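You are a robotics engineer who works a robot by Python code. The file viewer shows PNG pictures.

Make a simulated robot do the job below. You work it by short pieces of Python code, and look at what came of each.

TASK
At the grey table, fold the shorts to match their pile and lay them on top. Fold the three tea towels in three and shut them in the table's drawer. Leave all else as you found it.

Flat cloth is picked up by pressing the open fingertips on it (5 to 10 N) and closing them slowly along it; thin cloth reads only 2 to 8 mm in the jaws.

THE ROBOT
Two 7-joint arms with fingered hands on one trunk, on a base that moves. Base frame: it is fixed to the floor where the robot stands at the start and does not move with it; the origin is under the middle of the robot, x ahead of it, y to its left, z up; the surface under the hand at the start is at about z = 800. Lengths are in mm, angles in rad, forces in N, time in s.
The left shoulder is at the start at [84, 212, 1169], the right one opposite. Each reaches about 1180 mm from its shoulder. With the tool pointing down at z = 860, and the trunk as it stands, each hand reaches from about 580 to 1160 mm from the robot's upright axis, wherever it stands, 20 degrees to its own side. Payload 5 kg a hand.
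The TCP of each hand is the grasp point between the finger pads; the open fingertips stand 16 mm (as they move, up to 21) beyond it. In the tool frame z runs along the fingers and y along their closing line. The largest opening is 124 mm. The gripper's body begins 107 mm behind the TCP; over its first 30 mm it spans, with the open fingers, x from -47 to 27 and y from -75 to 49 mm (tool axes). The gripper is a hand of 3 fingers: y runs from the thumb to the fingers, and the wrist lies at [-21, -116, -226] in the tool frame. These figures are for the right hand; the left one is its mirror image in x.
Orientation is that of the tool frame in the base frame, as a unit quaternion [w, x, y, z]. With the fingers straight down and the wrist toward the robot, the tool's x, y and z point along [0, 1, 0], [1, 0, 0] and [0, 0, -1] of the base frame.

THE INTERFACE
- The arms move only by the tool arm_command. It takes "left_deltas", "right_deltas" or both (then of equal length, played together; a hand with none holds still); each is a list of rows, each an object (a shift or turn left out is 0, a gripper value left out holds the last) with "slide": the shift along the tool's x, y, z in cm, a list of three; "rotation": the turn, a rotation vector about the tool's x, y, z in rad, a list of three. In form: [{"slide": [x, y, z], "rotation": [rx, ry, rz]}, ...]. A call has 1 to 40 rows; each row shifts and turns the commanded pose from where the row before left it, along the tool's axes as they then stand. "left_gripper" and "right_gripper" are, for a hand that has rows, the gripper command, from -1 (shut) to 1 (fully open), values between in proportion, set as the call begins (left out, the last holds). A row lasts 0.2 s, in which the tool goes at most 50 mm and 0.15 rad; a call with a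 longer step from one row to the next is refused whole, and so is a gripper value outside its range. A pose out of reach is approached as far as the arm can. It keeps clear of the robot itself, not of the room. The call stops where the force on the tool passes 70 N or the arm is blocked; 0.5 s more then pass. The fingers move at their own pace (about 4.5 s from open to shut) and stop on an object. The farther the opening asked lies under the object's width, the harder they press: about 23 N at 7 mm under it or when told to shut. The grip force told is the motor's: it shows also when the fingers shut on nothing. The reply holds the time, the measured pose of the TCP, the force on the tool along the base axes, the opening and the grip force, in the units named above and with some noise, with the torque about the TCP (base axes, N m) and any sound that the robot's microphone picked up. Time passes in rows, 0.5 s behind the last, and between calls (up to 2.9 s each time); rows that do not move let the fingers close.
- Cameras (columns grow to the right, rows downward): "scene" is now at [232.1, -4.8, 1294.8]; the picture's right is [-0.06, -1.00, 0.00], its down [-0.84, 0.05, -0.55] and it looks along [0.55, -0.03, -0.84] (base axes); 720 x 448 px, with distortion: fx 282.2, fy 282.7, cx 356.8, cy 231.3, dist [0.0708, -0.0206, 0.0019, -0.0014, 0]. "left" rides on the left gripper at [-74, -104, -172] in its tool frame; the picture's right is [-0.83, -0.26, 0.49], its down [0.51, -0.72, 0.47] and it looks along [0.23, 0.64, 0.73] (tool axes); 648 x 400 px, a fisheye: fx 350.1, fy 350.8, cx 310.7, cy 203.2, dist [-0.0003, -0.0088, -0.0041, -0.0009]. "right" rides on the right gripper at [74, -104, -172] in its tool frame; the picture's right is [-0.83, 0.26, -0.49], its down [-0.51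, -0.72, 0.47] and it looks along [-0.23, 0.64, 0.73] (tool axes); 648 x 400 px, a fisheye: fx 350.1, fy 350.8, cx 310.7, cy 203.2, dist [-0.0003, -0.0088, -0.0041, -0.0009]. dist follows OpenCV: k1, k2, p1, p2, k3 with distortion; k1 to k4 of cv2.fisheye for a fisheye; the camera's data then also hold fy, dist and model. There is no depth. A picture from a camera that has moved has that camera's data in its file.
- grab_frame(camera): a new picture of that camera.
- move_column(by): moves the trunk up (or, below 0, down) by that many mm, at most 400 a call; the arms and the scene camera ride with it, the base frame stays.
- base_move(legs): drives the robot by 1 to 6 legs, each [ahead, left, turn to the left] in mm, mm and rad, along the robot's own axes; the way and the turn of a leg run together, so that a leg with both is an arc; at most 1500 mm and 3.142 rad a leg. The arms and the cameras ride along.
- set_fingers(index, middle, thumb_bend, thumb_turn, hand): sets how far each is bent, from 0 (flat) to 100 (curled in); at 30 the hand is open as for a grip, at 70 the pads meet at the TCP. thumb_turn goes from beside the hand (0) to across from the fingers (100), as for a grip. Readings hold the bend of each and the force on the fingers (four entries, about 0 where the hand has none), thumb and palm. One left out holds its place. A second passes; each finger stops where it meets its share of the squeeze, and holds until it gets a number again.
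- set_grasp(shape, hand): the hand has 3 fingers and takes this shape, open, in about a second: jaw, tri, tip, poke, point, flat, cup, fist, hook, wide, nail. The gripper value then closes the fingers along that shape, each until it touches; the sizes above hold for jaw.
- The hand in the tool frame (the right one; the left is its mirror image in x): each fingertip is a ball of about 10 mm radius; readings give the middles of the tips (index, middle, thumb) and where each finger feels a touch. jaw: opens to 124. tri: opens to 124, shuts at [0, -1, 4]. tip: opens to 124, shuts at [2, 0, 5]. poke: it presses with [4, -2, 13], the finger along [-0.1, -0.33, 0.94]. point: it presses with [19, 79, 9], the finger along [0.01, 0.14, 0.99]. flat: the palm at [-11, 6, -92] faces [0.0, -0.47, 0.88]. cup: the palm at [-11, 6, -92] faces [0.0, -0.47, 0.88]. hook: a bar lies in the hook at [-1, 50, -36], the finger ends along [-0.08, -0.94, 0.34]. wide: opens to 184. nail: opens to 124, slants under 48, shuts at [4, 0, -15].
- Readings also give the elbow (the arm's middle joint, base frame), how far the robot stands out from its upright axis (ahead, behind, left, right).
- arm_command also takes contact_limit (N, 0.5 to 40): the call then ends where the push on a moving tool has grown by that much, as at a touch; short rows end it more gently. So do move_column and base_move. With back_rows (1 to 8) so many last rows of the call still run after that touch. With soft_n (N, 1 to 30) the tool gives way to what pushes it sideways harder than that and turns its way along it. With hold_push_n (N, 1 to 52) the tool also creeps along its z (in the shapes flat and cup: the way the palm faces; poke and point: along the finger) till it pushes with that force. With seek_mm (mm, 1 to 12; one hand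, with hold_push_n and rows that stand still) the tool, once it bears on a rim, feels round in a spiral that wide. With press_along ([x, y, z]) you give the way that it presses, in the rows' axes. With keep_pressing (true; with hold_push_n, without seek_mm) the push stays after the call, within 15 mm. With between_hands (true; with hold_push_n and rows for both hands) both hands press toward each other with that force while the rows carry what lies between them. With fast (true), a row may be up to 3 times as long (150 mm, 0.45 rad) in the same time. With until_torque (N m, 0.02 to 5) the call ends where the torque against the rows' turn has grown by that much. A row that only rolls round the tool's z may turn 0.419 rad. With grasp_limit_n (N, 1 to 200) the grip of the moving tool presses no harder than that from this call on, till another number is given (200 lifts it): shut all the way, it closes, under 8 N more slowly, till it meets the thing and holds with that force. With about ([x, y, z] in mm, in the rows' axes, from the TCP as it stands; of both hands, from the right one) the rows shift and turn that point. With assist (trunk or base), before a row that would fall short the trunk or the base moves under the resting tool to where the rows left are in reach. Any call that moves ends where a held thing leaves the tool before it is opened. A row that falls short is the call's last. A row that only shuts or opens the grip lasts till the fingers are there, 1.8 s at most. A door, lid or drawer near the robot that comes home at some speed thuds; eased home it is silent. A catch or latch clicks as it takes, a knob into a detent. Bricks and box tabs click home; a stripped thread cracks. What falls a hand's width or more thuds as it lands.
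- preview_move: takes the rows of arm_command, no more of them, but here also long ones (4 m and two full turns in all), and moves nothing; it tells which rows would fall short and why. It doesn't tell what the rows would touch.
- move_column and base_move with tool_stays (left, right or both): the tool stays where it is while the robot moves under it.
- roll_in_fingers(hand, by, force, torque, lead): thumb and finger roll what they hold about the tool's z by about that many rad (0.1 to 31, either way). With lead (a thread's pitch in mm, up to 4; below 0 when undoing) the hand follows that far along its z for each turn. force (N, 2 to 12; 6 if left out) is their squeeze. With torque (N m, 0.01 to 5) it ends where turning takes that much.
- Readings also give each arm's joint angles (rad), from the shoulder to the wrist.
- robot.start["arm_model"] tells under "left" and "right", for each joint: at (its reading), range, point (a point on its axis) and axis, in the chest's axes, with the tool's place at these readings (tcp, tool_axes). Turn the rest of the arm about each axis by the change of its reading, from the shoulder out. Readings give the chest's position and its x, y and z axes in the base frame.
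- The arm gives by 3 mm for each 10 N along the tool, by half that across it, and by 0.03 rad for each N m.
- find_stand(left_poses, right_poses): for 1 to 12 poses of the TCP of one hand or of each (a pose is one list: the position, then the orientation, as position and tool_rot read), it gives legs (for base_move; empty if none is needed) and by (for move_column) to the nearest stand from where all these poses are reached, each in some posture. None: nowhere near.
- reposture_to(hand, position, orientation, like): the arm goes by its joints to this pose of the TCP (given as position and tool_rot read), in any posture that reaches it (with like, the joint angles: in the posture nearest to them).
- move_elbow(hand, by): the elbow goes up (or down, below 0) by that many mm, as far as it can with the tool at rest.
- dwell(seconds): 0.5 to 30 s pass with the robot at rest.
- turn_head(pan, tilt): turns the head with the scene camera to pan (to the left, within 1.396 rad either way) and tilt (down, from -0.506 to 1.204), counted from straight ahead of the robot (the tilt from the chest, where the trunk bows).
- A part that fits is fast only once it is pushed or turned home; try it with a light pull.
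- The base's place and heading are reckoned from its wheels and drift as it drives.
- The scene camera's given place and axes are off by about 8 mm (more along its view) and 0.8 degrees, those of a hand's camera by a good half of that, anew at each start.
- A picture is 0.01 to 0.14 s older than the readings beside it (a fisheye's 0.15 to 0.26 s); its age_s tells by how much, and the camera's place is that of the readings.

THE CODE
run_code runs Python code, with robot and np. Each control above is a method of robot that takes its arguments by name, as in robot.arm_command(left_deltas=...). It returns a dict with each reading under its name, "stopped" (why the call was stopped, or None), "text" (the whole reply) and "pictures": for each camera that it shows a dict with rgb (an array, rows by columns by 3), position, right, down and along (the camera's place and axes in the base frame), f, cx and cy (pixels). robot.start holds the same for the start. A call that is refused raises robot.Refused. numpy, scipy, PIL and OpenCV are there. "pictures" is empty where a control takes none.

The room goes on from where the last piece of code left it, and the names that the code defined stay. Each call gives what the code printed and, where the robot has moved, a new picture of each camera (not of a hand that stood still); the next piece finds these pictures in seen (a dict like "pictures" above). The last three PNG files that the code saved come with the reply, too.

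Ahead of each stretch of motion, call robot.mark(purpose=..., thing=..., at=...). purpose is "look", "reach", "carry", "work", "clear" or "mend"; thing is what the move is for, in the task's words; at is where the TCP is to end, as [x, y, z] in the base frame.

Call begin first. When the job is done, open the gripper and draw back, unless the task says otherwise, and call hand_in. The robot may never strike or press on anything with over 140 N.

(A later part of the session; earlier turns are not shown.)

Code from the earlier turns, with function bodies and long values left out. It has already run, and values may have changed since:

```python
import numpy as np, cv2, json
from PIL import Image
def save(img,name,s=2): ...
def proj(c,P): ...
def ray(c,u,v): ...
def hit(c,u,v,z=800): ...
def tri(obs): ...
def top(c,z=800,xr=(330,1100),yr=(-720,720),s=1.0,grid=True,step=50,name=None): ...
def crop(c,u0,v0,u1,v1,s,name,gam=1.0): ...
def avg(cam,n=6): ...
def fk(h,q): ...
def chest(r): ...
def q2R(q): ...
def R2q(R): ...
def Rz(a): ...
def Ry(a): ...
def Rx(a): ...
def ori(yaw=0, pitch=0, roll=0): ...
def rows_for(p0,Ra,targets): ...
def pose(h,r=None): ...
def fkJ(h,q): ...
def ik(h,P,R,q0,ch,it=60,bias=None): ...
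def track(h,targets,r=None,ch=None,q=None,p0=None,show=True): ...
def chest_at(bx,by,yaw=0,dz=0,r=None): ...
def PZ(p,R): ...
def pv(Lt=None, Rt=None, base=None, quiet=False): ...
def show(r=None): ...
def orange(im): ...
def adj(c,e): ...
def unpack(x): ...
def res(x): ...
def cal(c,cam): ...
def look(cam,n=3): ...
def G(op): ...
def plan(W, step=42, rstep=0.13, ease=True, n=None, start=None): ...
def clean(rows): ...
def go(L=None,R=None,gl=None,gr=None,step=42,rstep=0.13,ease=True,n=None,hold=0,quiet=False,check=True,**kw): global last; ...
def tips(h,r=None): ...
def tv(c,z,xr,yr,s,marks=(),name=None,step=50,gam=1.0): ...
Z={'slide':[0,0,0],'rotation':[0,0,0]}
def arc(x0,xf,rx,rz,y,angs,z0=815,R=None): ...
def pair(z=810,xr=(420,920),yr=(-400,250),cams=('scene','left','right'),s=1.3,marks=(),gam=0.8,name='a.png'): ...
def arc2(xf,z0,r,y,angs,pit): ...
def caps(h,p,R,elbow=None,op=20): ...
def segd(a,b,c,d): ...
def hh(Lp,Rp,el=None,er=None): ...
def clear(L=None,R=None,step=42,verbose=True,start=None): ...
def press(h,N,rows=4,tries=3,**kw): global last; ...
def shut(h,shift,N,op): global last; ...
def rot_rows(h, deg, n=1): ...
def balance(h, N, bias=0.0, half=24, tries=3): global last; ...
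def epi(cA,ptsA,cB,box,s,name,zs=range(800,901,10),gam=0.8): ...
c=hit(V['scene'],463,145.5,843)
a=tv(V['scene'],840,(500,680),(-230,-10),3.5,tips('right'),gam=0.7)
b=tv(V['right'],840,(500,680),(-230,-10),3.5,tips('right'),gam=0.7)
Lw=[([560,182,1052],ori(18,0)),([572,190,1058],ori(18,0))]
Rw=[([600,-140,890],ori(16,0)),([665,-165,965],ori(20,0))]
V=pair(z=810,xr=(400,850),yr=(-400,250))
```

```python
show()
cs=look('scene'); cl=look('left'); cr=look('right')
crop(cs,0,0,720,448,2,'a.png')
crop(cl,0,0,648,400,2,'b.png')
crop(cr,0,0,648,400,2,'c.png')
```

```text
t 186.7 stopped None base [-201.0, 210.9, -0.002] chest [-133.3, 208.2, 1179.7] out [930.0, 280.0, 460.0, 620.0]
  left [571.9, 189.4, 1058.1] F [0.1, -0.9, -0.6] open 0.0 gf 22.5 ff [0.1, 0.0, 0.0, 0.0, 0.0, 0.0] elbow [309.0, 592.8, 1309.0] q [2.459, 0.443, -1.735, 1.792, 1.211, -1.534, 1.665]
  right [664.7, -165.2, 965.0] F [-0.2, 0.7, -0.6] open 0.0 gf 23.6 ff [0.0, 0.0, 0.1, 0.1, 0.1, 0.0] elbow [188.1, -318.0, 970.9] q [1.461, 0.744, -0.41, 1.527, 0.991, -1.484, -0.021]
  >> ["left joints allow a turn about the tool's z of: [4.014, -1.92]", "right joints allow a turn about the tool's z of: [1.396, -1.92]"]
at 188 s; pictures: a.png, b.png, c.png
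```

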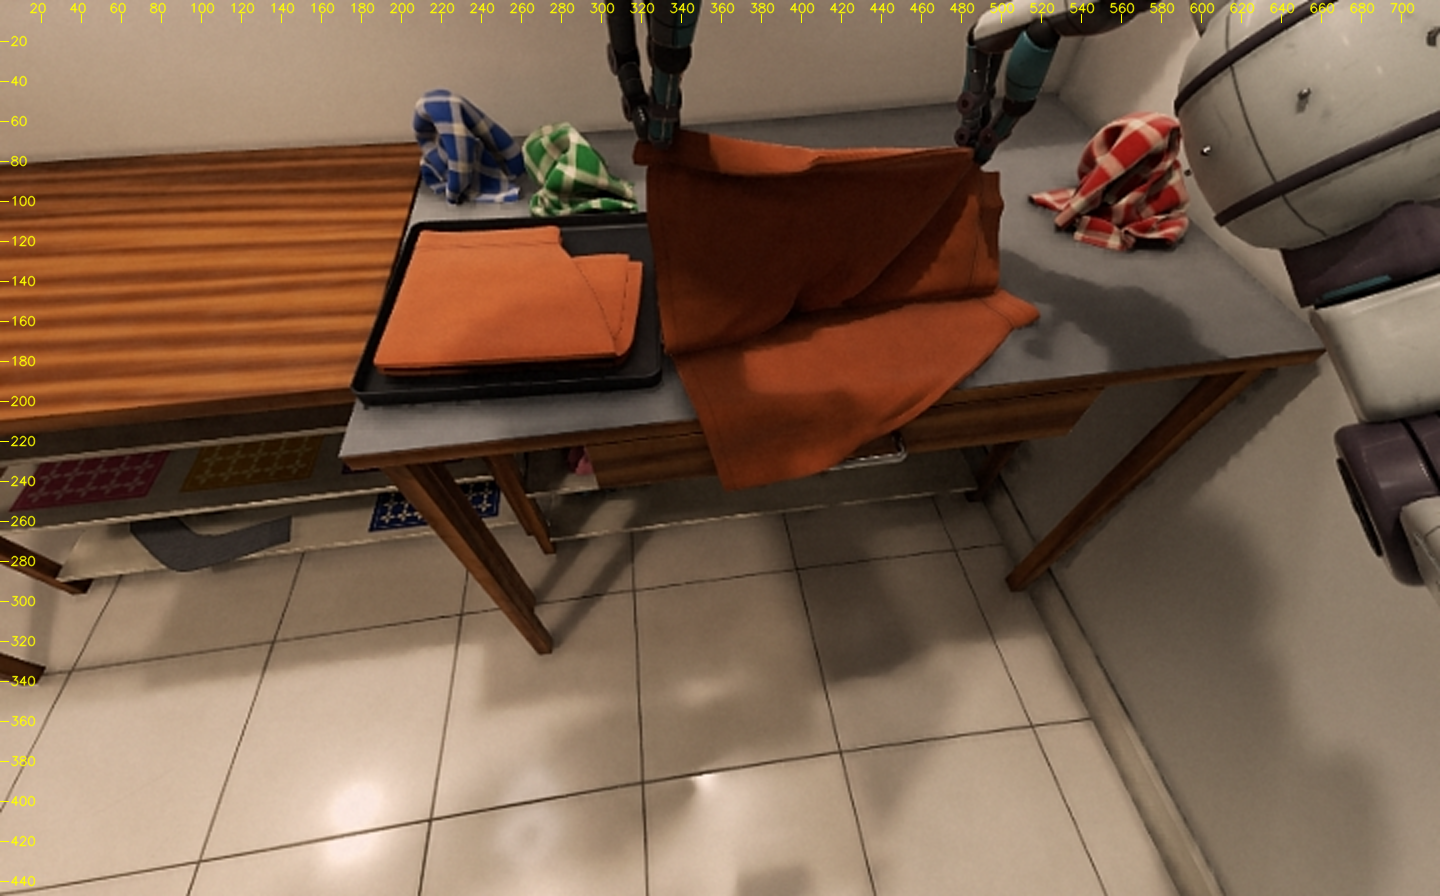

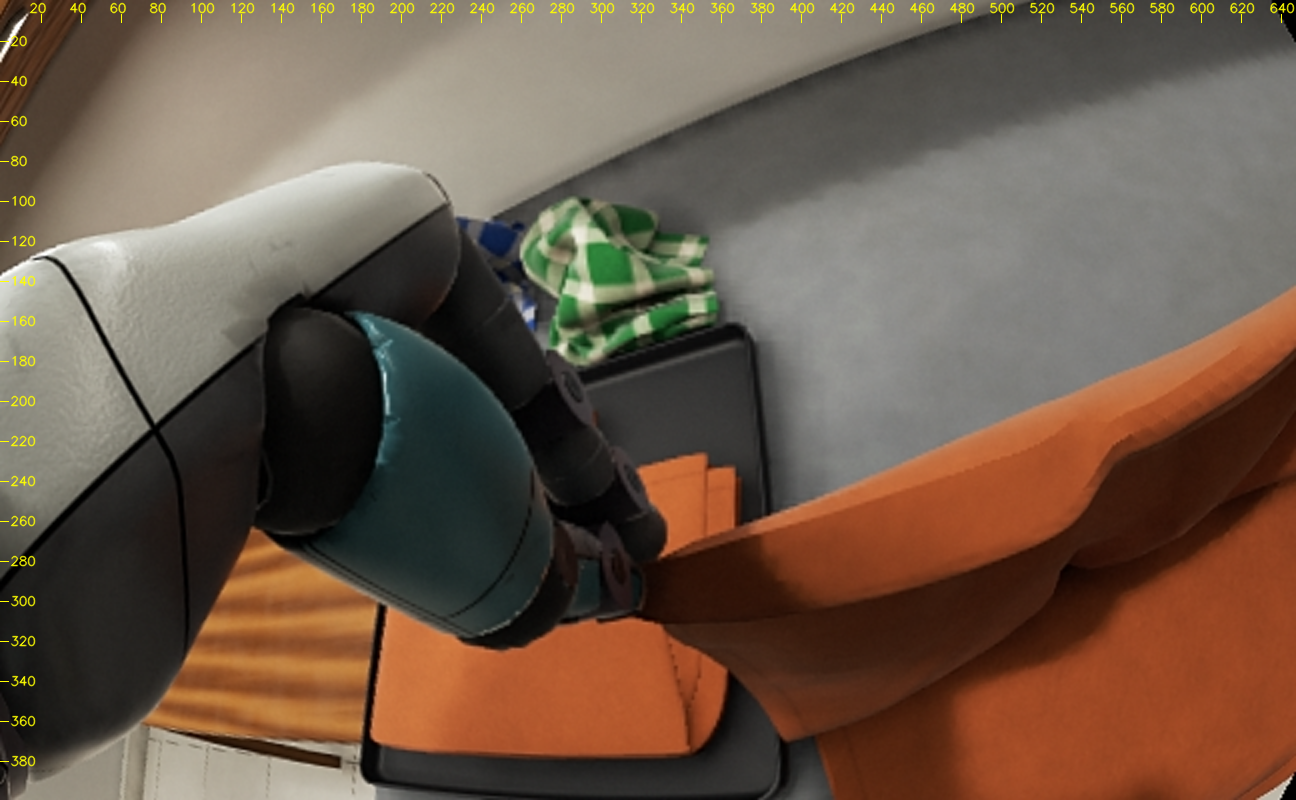

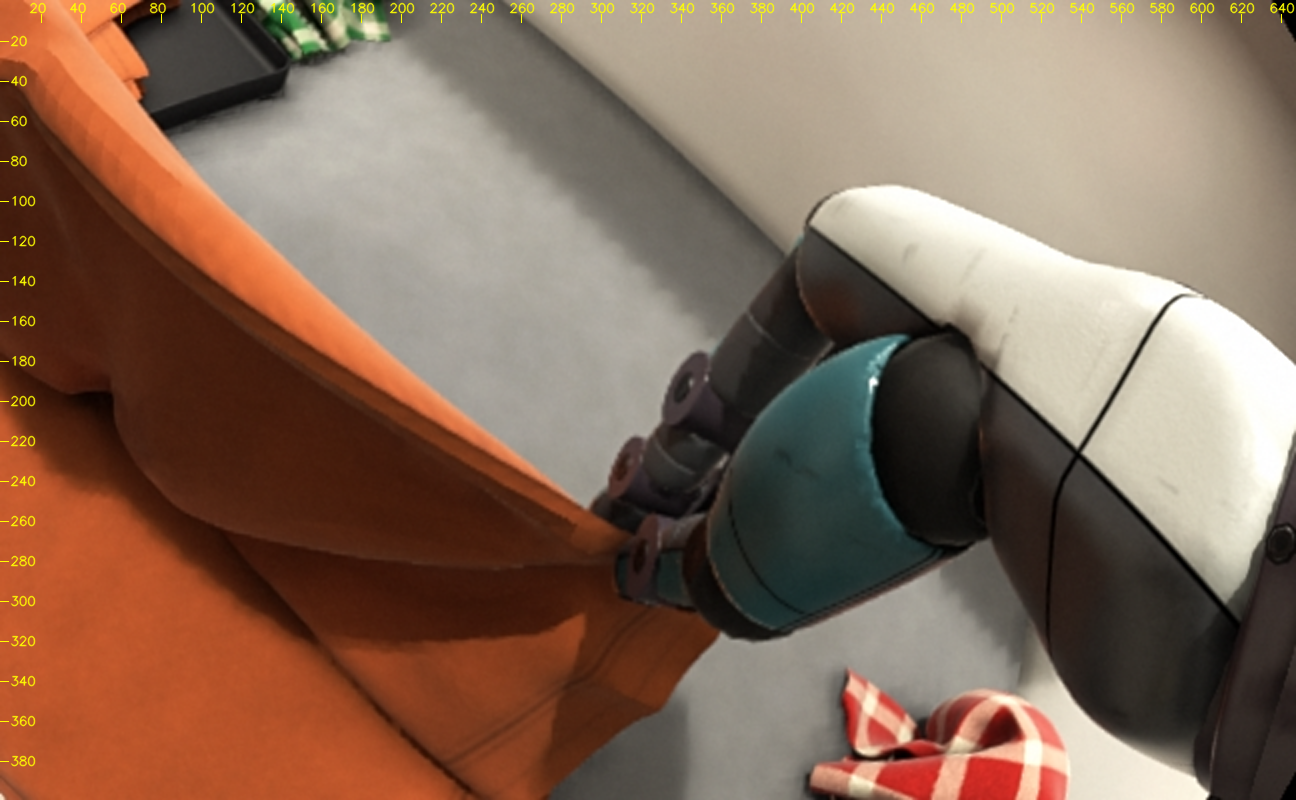

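```python
crop(cs,300,50,540,260,5,'a.png',gam=0.7)
V=pair(z=805,xr=(380,860),yr=(-350,300),name='b.png')
print(go.__doc__)
```

```text
None
at 188 s; pictures: a.png, b.png
```

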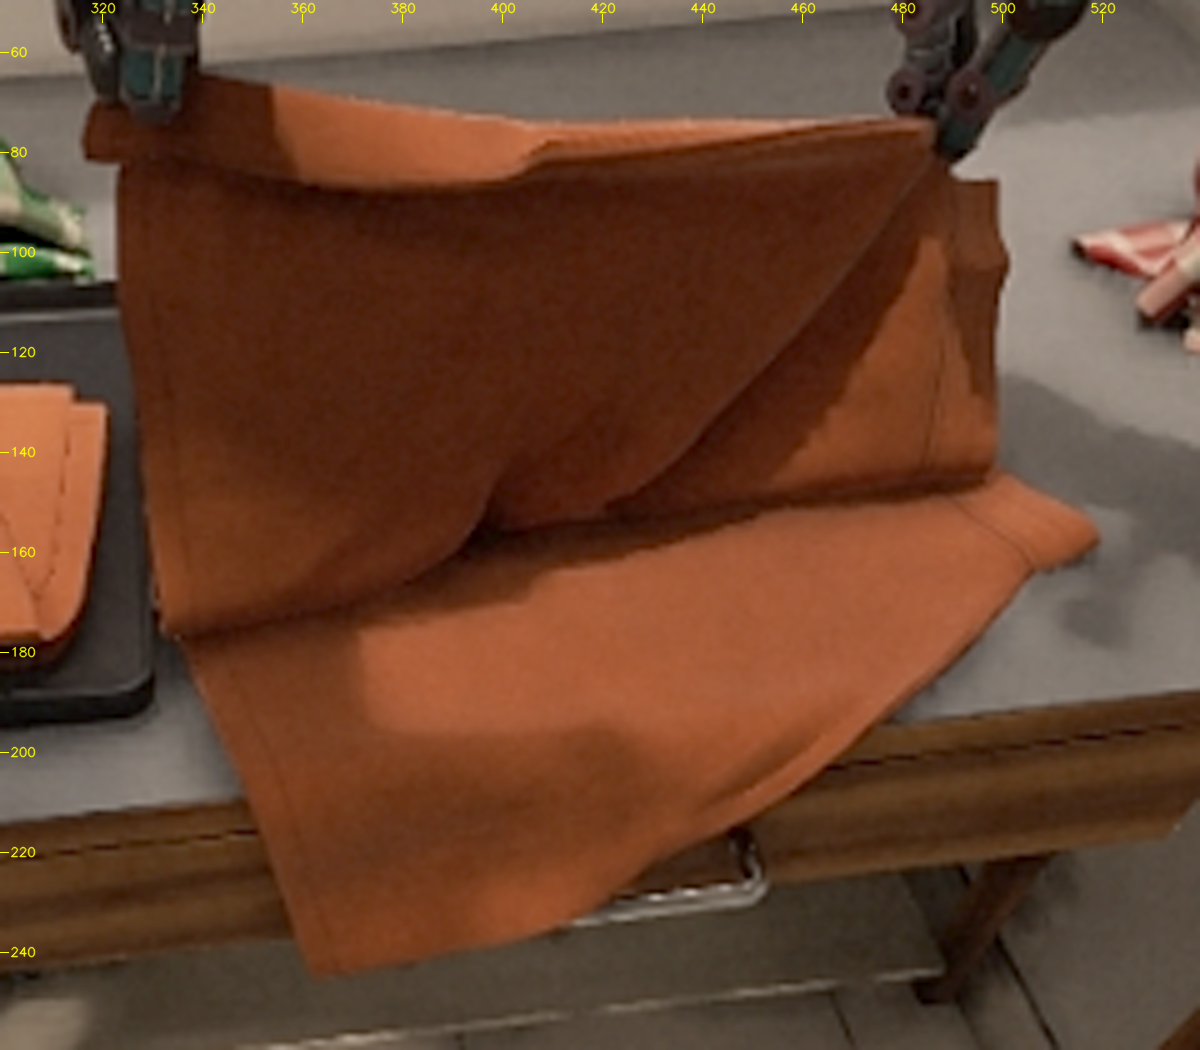

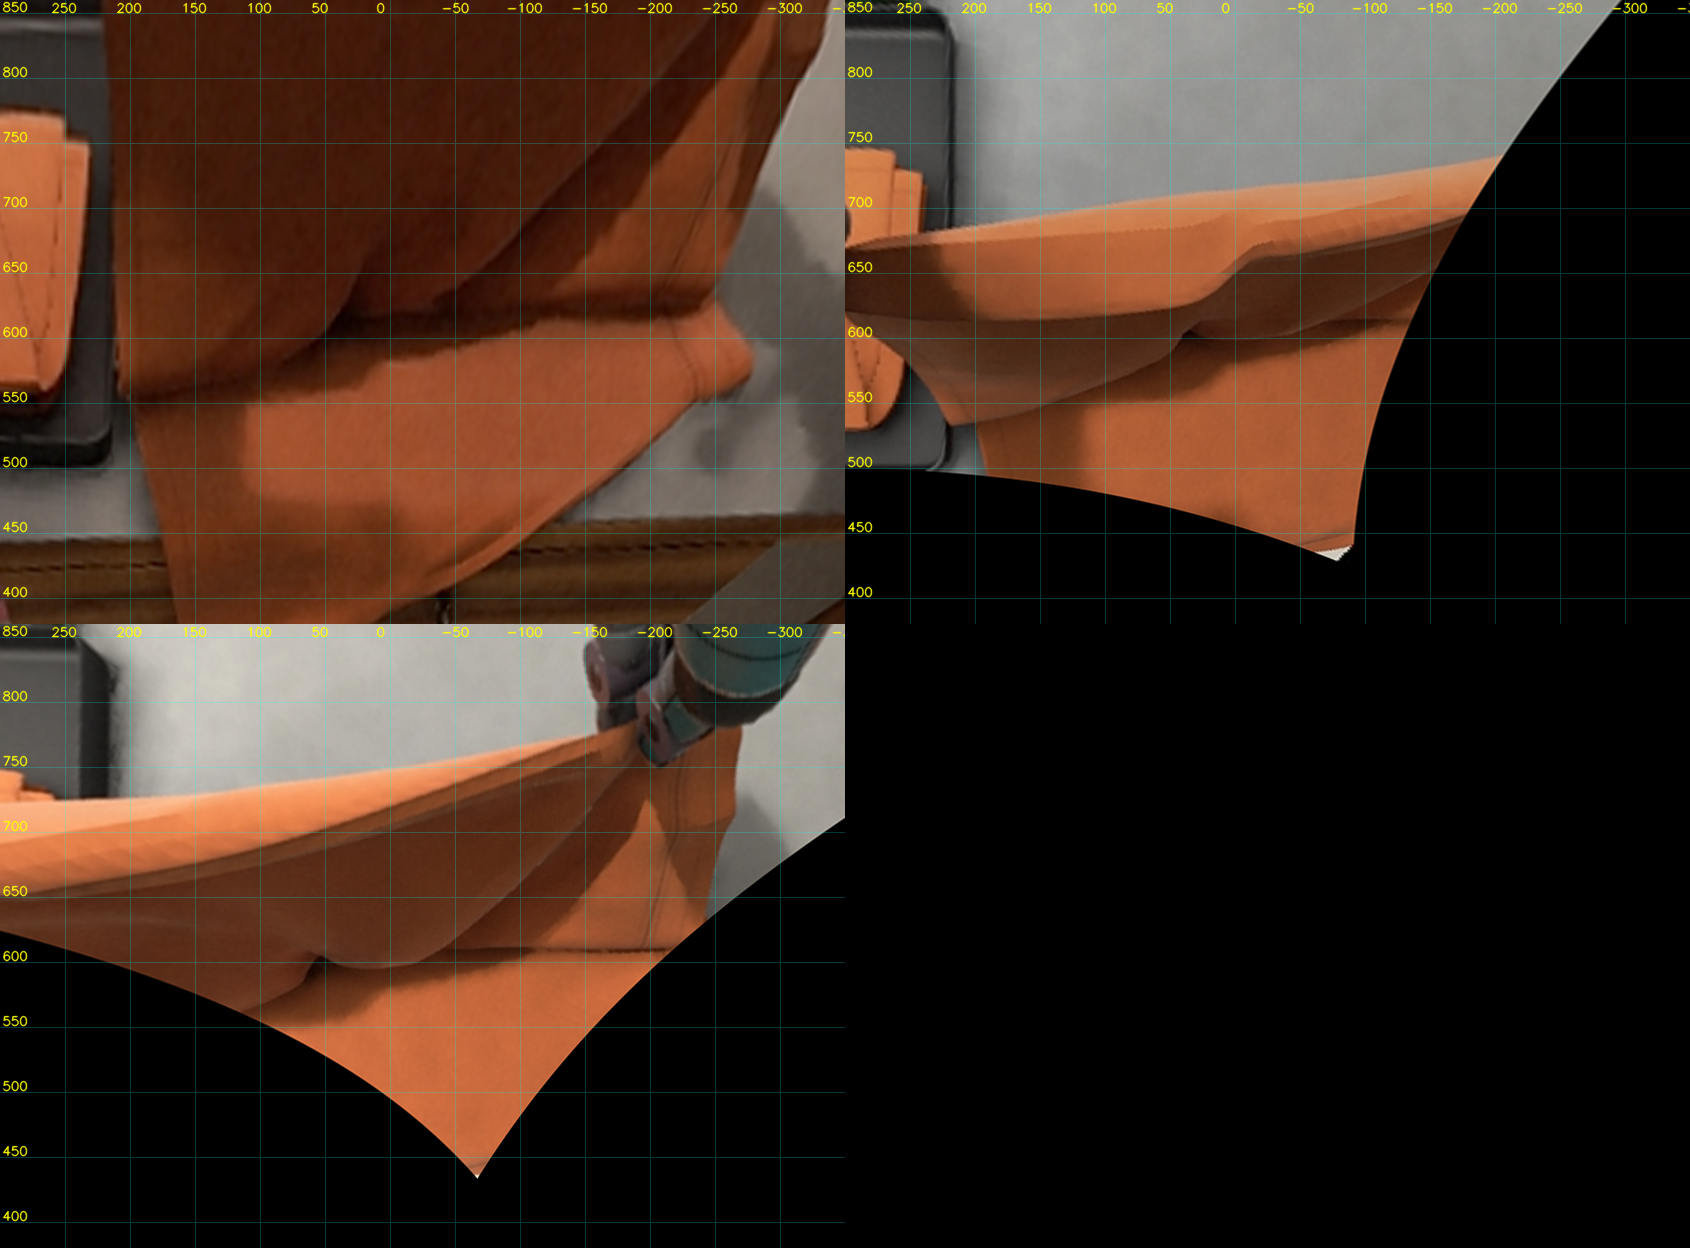

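```python
np.set_printoptions(precision=0,suppress=True)
print('inner hem corner top',tri([(cs,332,175.5),(cl,393,370)]))
print('waist kink',tri([(cs,501,103),(cr,330,353)]))
print('crotch crease',tri([(cs,397,153),(cl,533,284),(cr,56,196)]))
print('belly waistband',tri([(cs,485,148),(cr,232,396)]))
print('hem flap',tri([(cs,317,81),(cl,320,305)]))
for p in [(519,158),(505,163),(500,145),(489,149),(337,178),(348,209),(362,244),(472,197)]:
    print(p,hit(cs,*p,805))
epi(cs,[(499,86),(501,103),(499,125),(498,143),(490,85)],cr,(200,240,420,400),5,'a.png',zs=range(800,1001,10))
```

```text
inner hem corner top (array([531., 209., 833.]), [1.0, 1.0])
waist kink (array([ 665., -226.,  901.]), [0.5, 0.5])
crotch crease (array([599.,  39., 829.]), [0.9, 1.2, 1.9])
belly waistband (array([ 608., -204.,  813.]), [4.8, 4.8])
hem flap (array([ 566.,  210., 1028.]), [9.1, 9.1])
(519, 158) [ 569. -275.  805.]
(505, 163) [ 555. -233.  805.]
(500, 145) [ 626. -248.  805.]
(489, 149) [ 614. -214.  805.]
(337, 178) [550. 197. 805.]
(348, 209) [447. 178. 805.]
(362, 244) [348. 156. 805.]
(472, 197) [ 452. -114.  805.]
at 188 s; pictures: a.png
```

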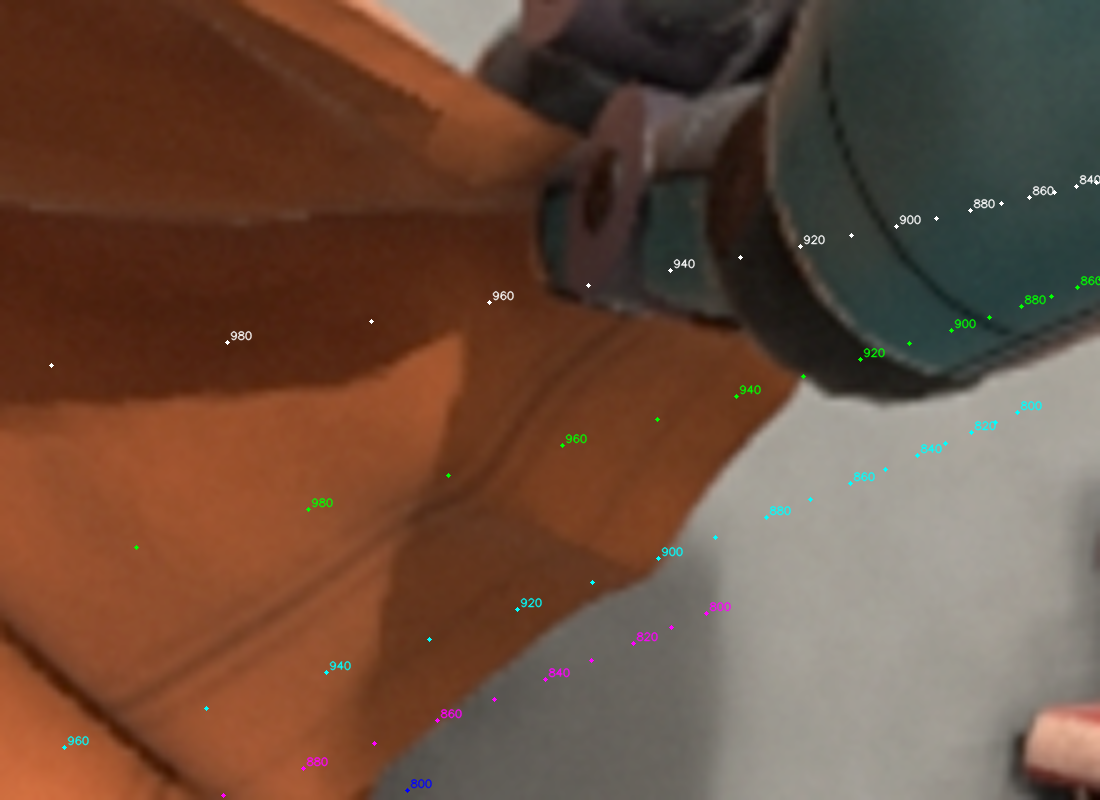

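```python
np.set_printoptions(precision=1,suppress=True)
robot.mark(purpose='work',thing='shorts',at=[720,-141,1005])
go(L=[((618,205,1083),ori(18,0))],R=[((720,-141,1005),ori(20,0))],step=22)
cs=look('scene'); cl=look('left'); cr=look('right')
crop(cs,300,20,540,260,4,'a.png',gam=0.7)
V=pair(z=805,xr=(380,860),yr=(-350,300),name='b.png')
```

```text
rows 5
t 190.0 stopped None base [-201.0, 210.9, -0.002] chest [-133.3, 207.7, 1178.6] out [980.0, 280.0, 460.0, 580.0]
  left [618.5, 204.9, 1082.7] F [0.3, -0.5, -0.4] open 0.0 gf 22.4 ff [0.0, 0.1, 0.0, 0.0, 0.0, 0.1] elbow [309.0, 587.0, 1314.0] q [2.471, 0.431, -1.73, 1.655, 1.243, -1.508, 1.543]
  right [719.4, -141.7, 1005.2] F [-0.4, 0.4, -1.1] open 0.0 gf 23.3 ff [0.1, 0.1, 0.0, 0.0, 0.0, 0.0] elbow [242.7, -277.0, 1006.9] q [1.627, 0.641, -0.471, 1.351, 0.948, -1.508, -0.068]
  >> ["left joints allow a turn about the tool's z of: [3.142, -2.094]", "right joints allow a turn about the tool's z of: [2.793, -1.396]"]
at 194 s; pictures: scene, right, left, a.png, b.png
```

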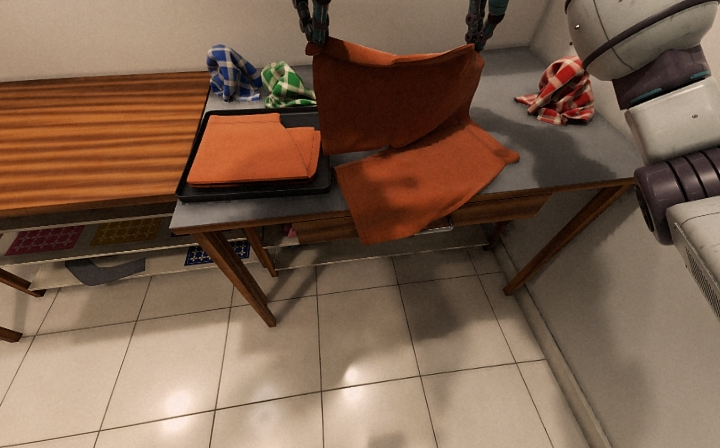

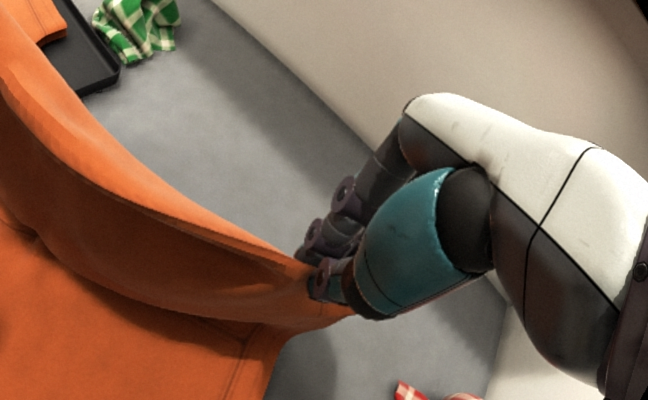

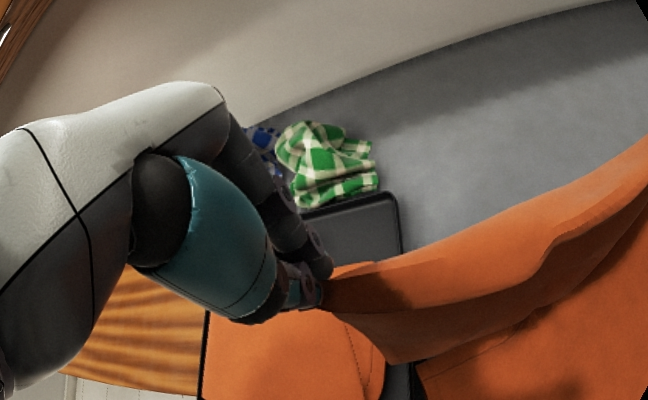

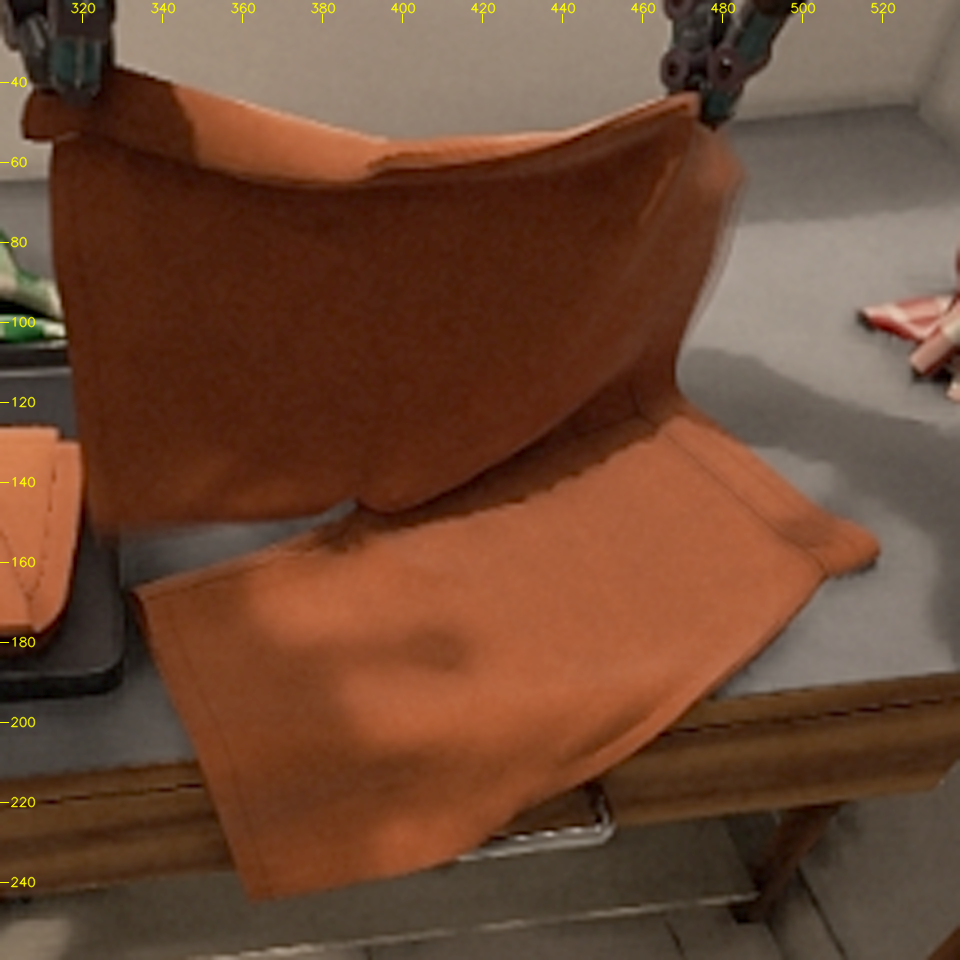

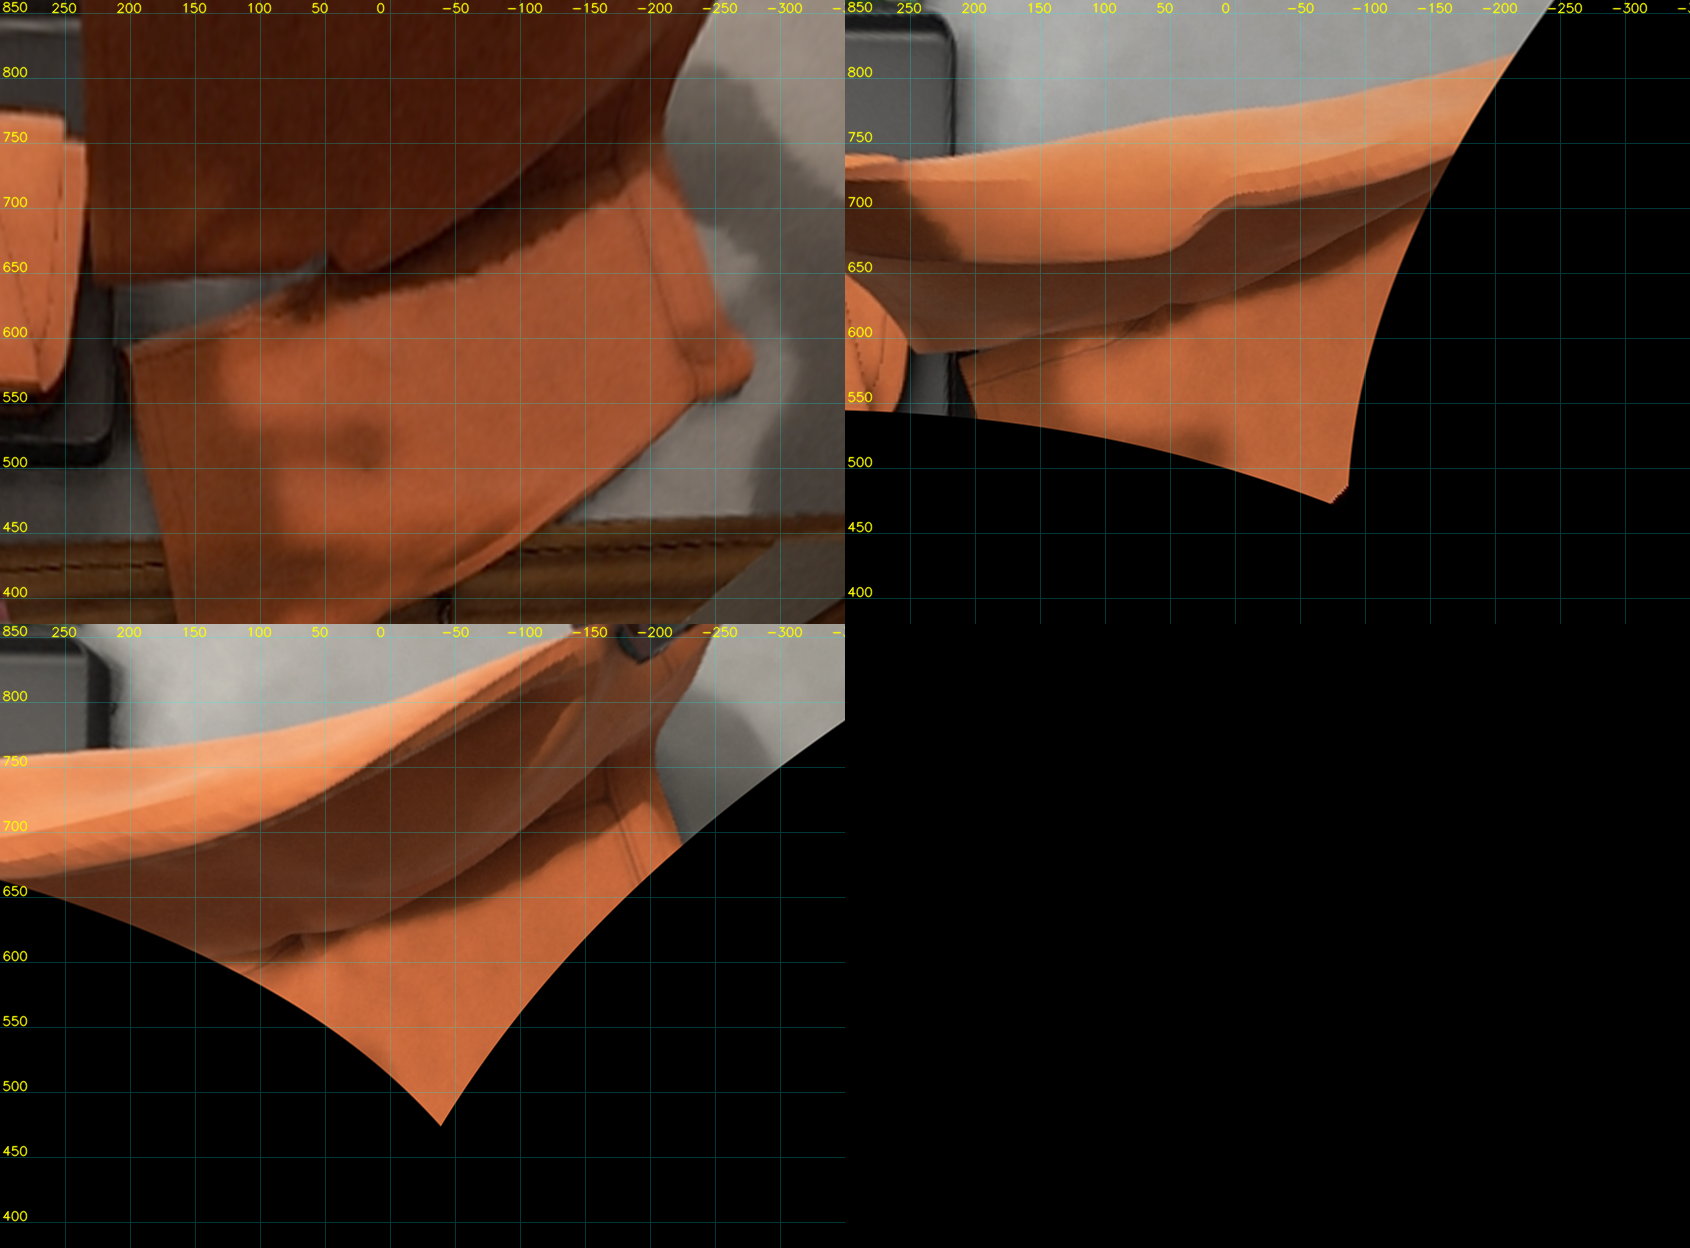

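```python
c0=cal(dict(robot.start['pictures']['scene']),'scene')
tv(c0,808,(400,1100),(-450,580),1.3,name='a.png',gam=0.8)
cs=look('scene'); cl=look('left'); cr=look('right')
crop(cs,300,20,540,260,4,'b.png',gam=0.7)
crop(cr,0,0,648,400,2,'c.png',gam=0.7)
```

```text
at 194 s; pictures: a.png, b.png, c.png
```

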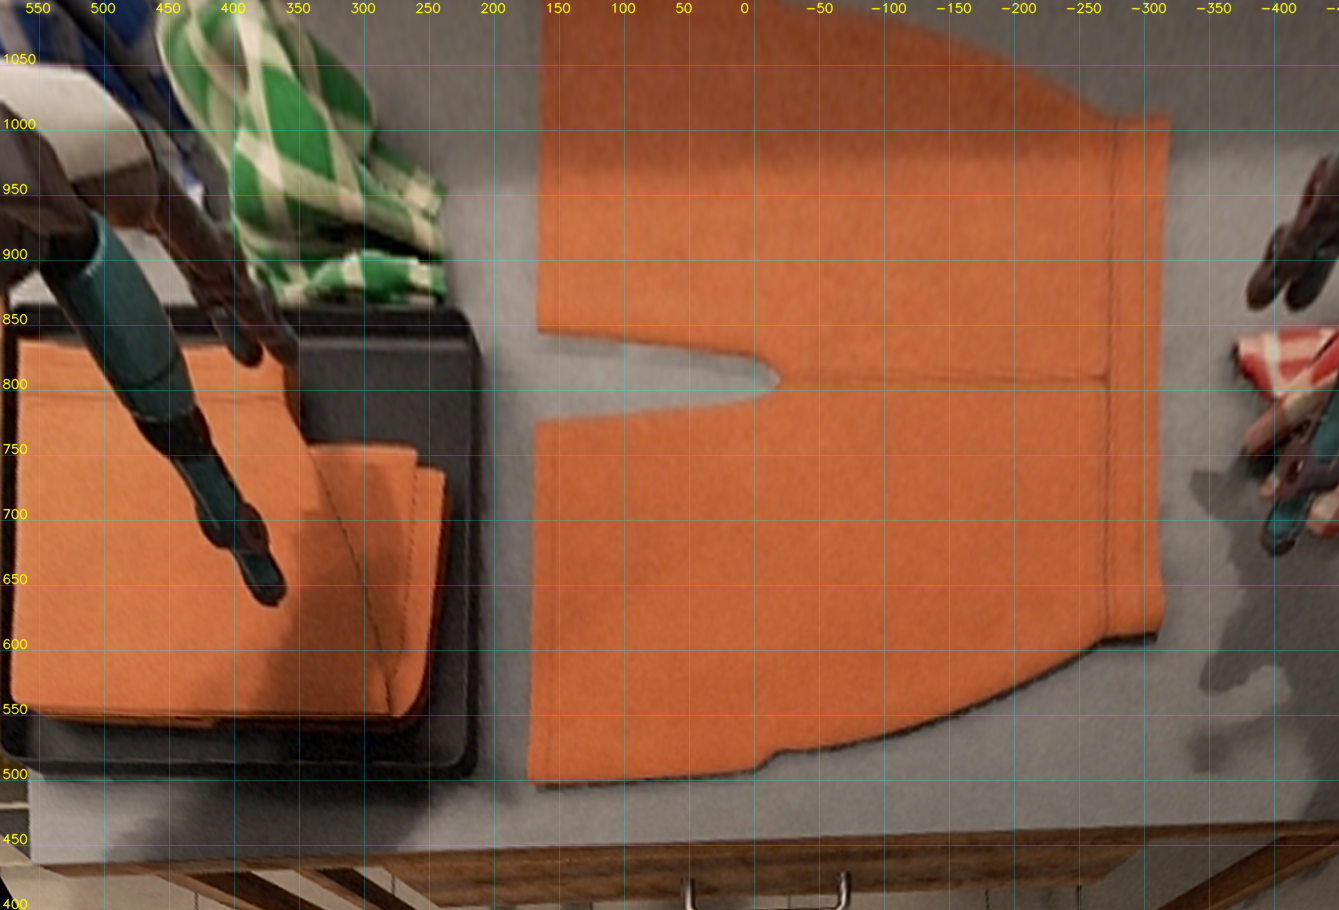

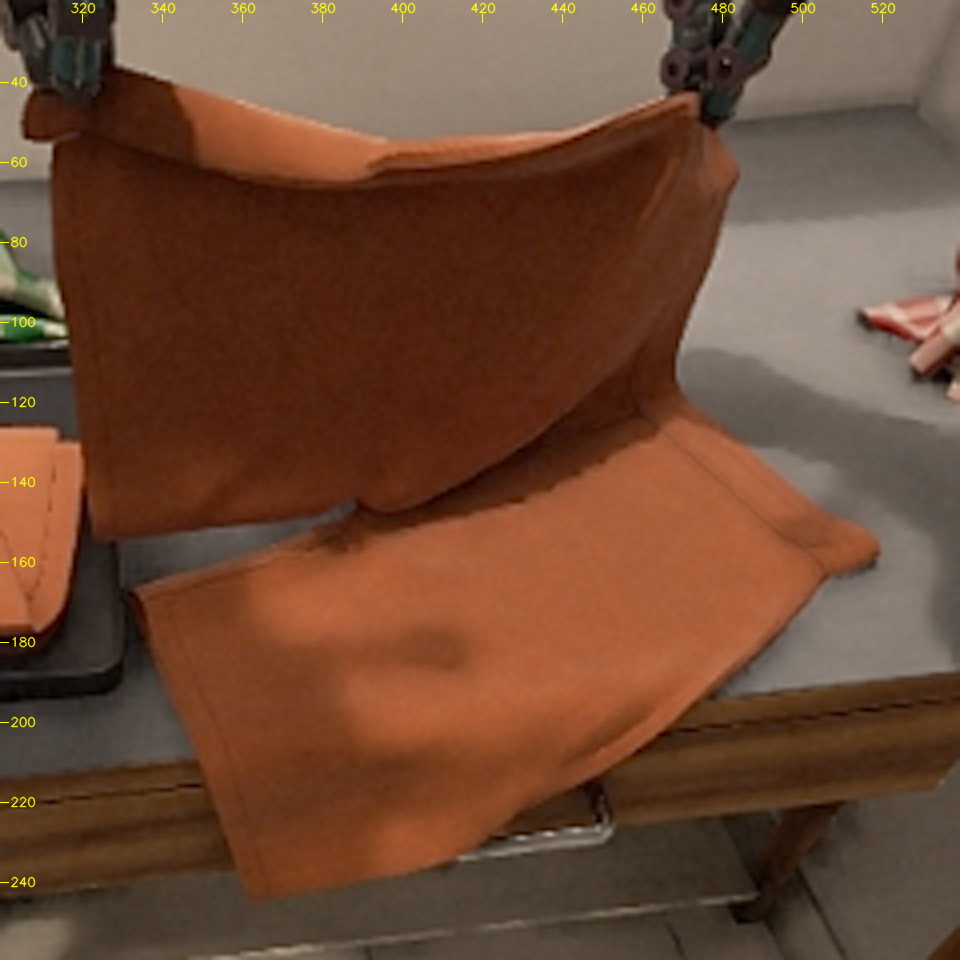

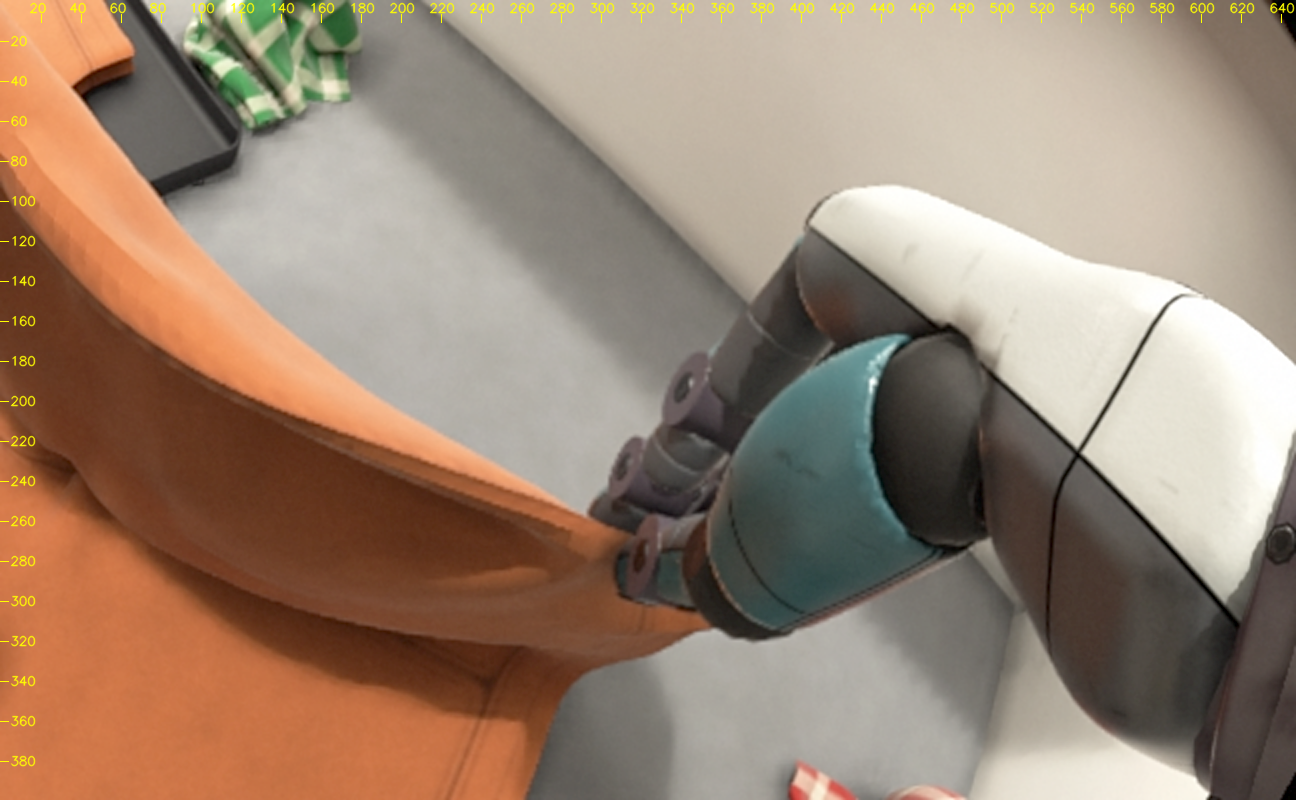

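```python
Rw=[((638,-172,972),ori(20,10)),((581,-194,900),ori(20,22)),((553,-205,836),ori(20,32))]
Lw=[((562,192,1040),ori(17,3)),((452,162,940),ori(15,8)),((380,140,838),ori(14,12))]
for a,b in zip(Lw,Rw): print(np.linalg.norm(np.array(a[0])-b[0]))
clear(Lw,Rw)
robot.mark(purpose='work',thing='shorts',at=[553,-205,836])
go(L=Lw,R=Rw,step=28)
cs=look('scene'); cl=look('left'); cr=look('right')
crop(cs,300,80,560,290,4,'a.png',gam=0.7)
V=pair(z=812,xr=(330,810),yr=(-350,300),name='b.png')
```

```text
378.0158726826163
380.75845361593747
385.9507740632217
hand-hand min (169, 'cam/cam') at row 1 of 11 end (192, 'cam/cam')
rows 15
t 197.2 stopped None base [-200.9, 210.9, -0.002] chest [-133.1, 207.8, 1178.6] out [790.0, 280.0, 390.0, 660.0]
  left [381.1, 140.9, 837.4] F [1.4, -2.3, -0.3] open 0.0 gf 23.0 ff [0.0, 0.0, 0.0, 0.1, 0.0, 0.0] elbow [354.0, 510.0, 1203.0] q [2.236, 0.258, -2.002, 2.236, 0.745, -1.761, 2.306]
  right [552.7, -205.6, 836.5] F [-1.5, 2.6, -0.4] open 0.0 gf 23.4 ff [0.0, 0.0, 0.0, 0.0, 0.0, 0.0] elbow [-67.9, -365.0, 856.0] q [0.599, 0.852, 0.063, 1.906, 1.093, -0.686, -0.199]
  >> ["left joints allow a turn about the tool's z of: [1.745, -0.698]", "right joints allow a turn about the tool's z of: [2.793, -3.142]"]
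at 197 s; pictures: scene, right, left, a.png, b.png
```

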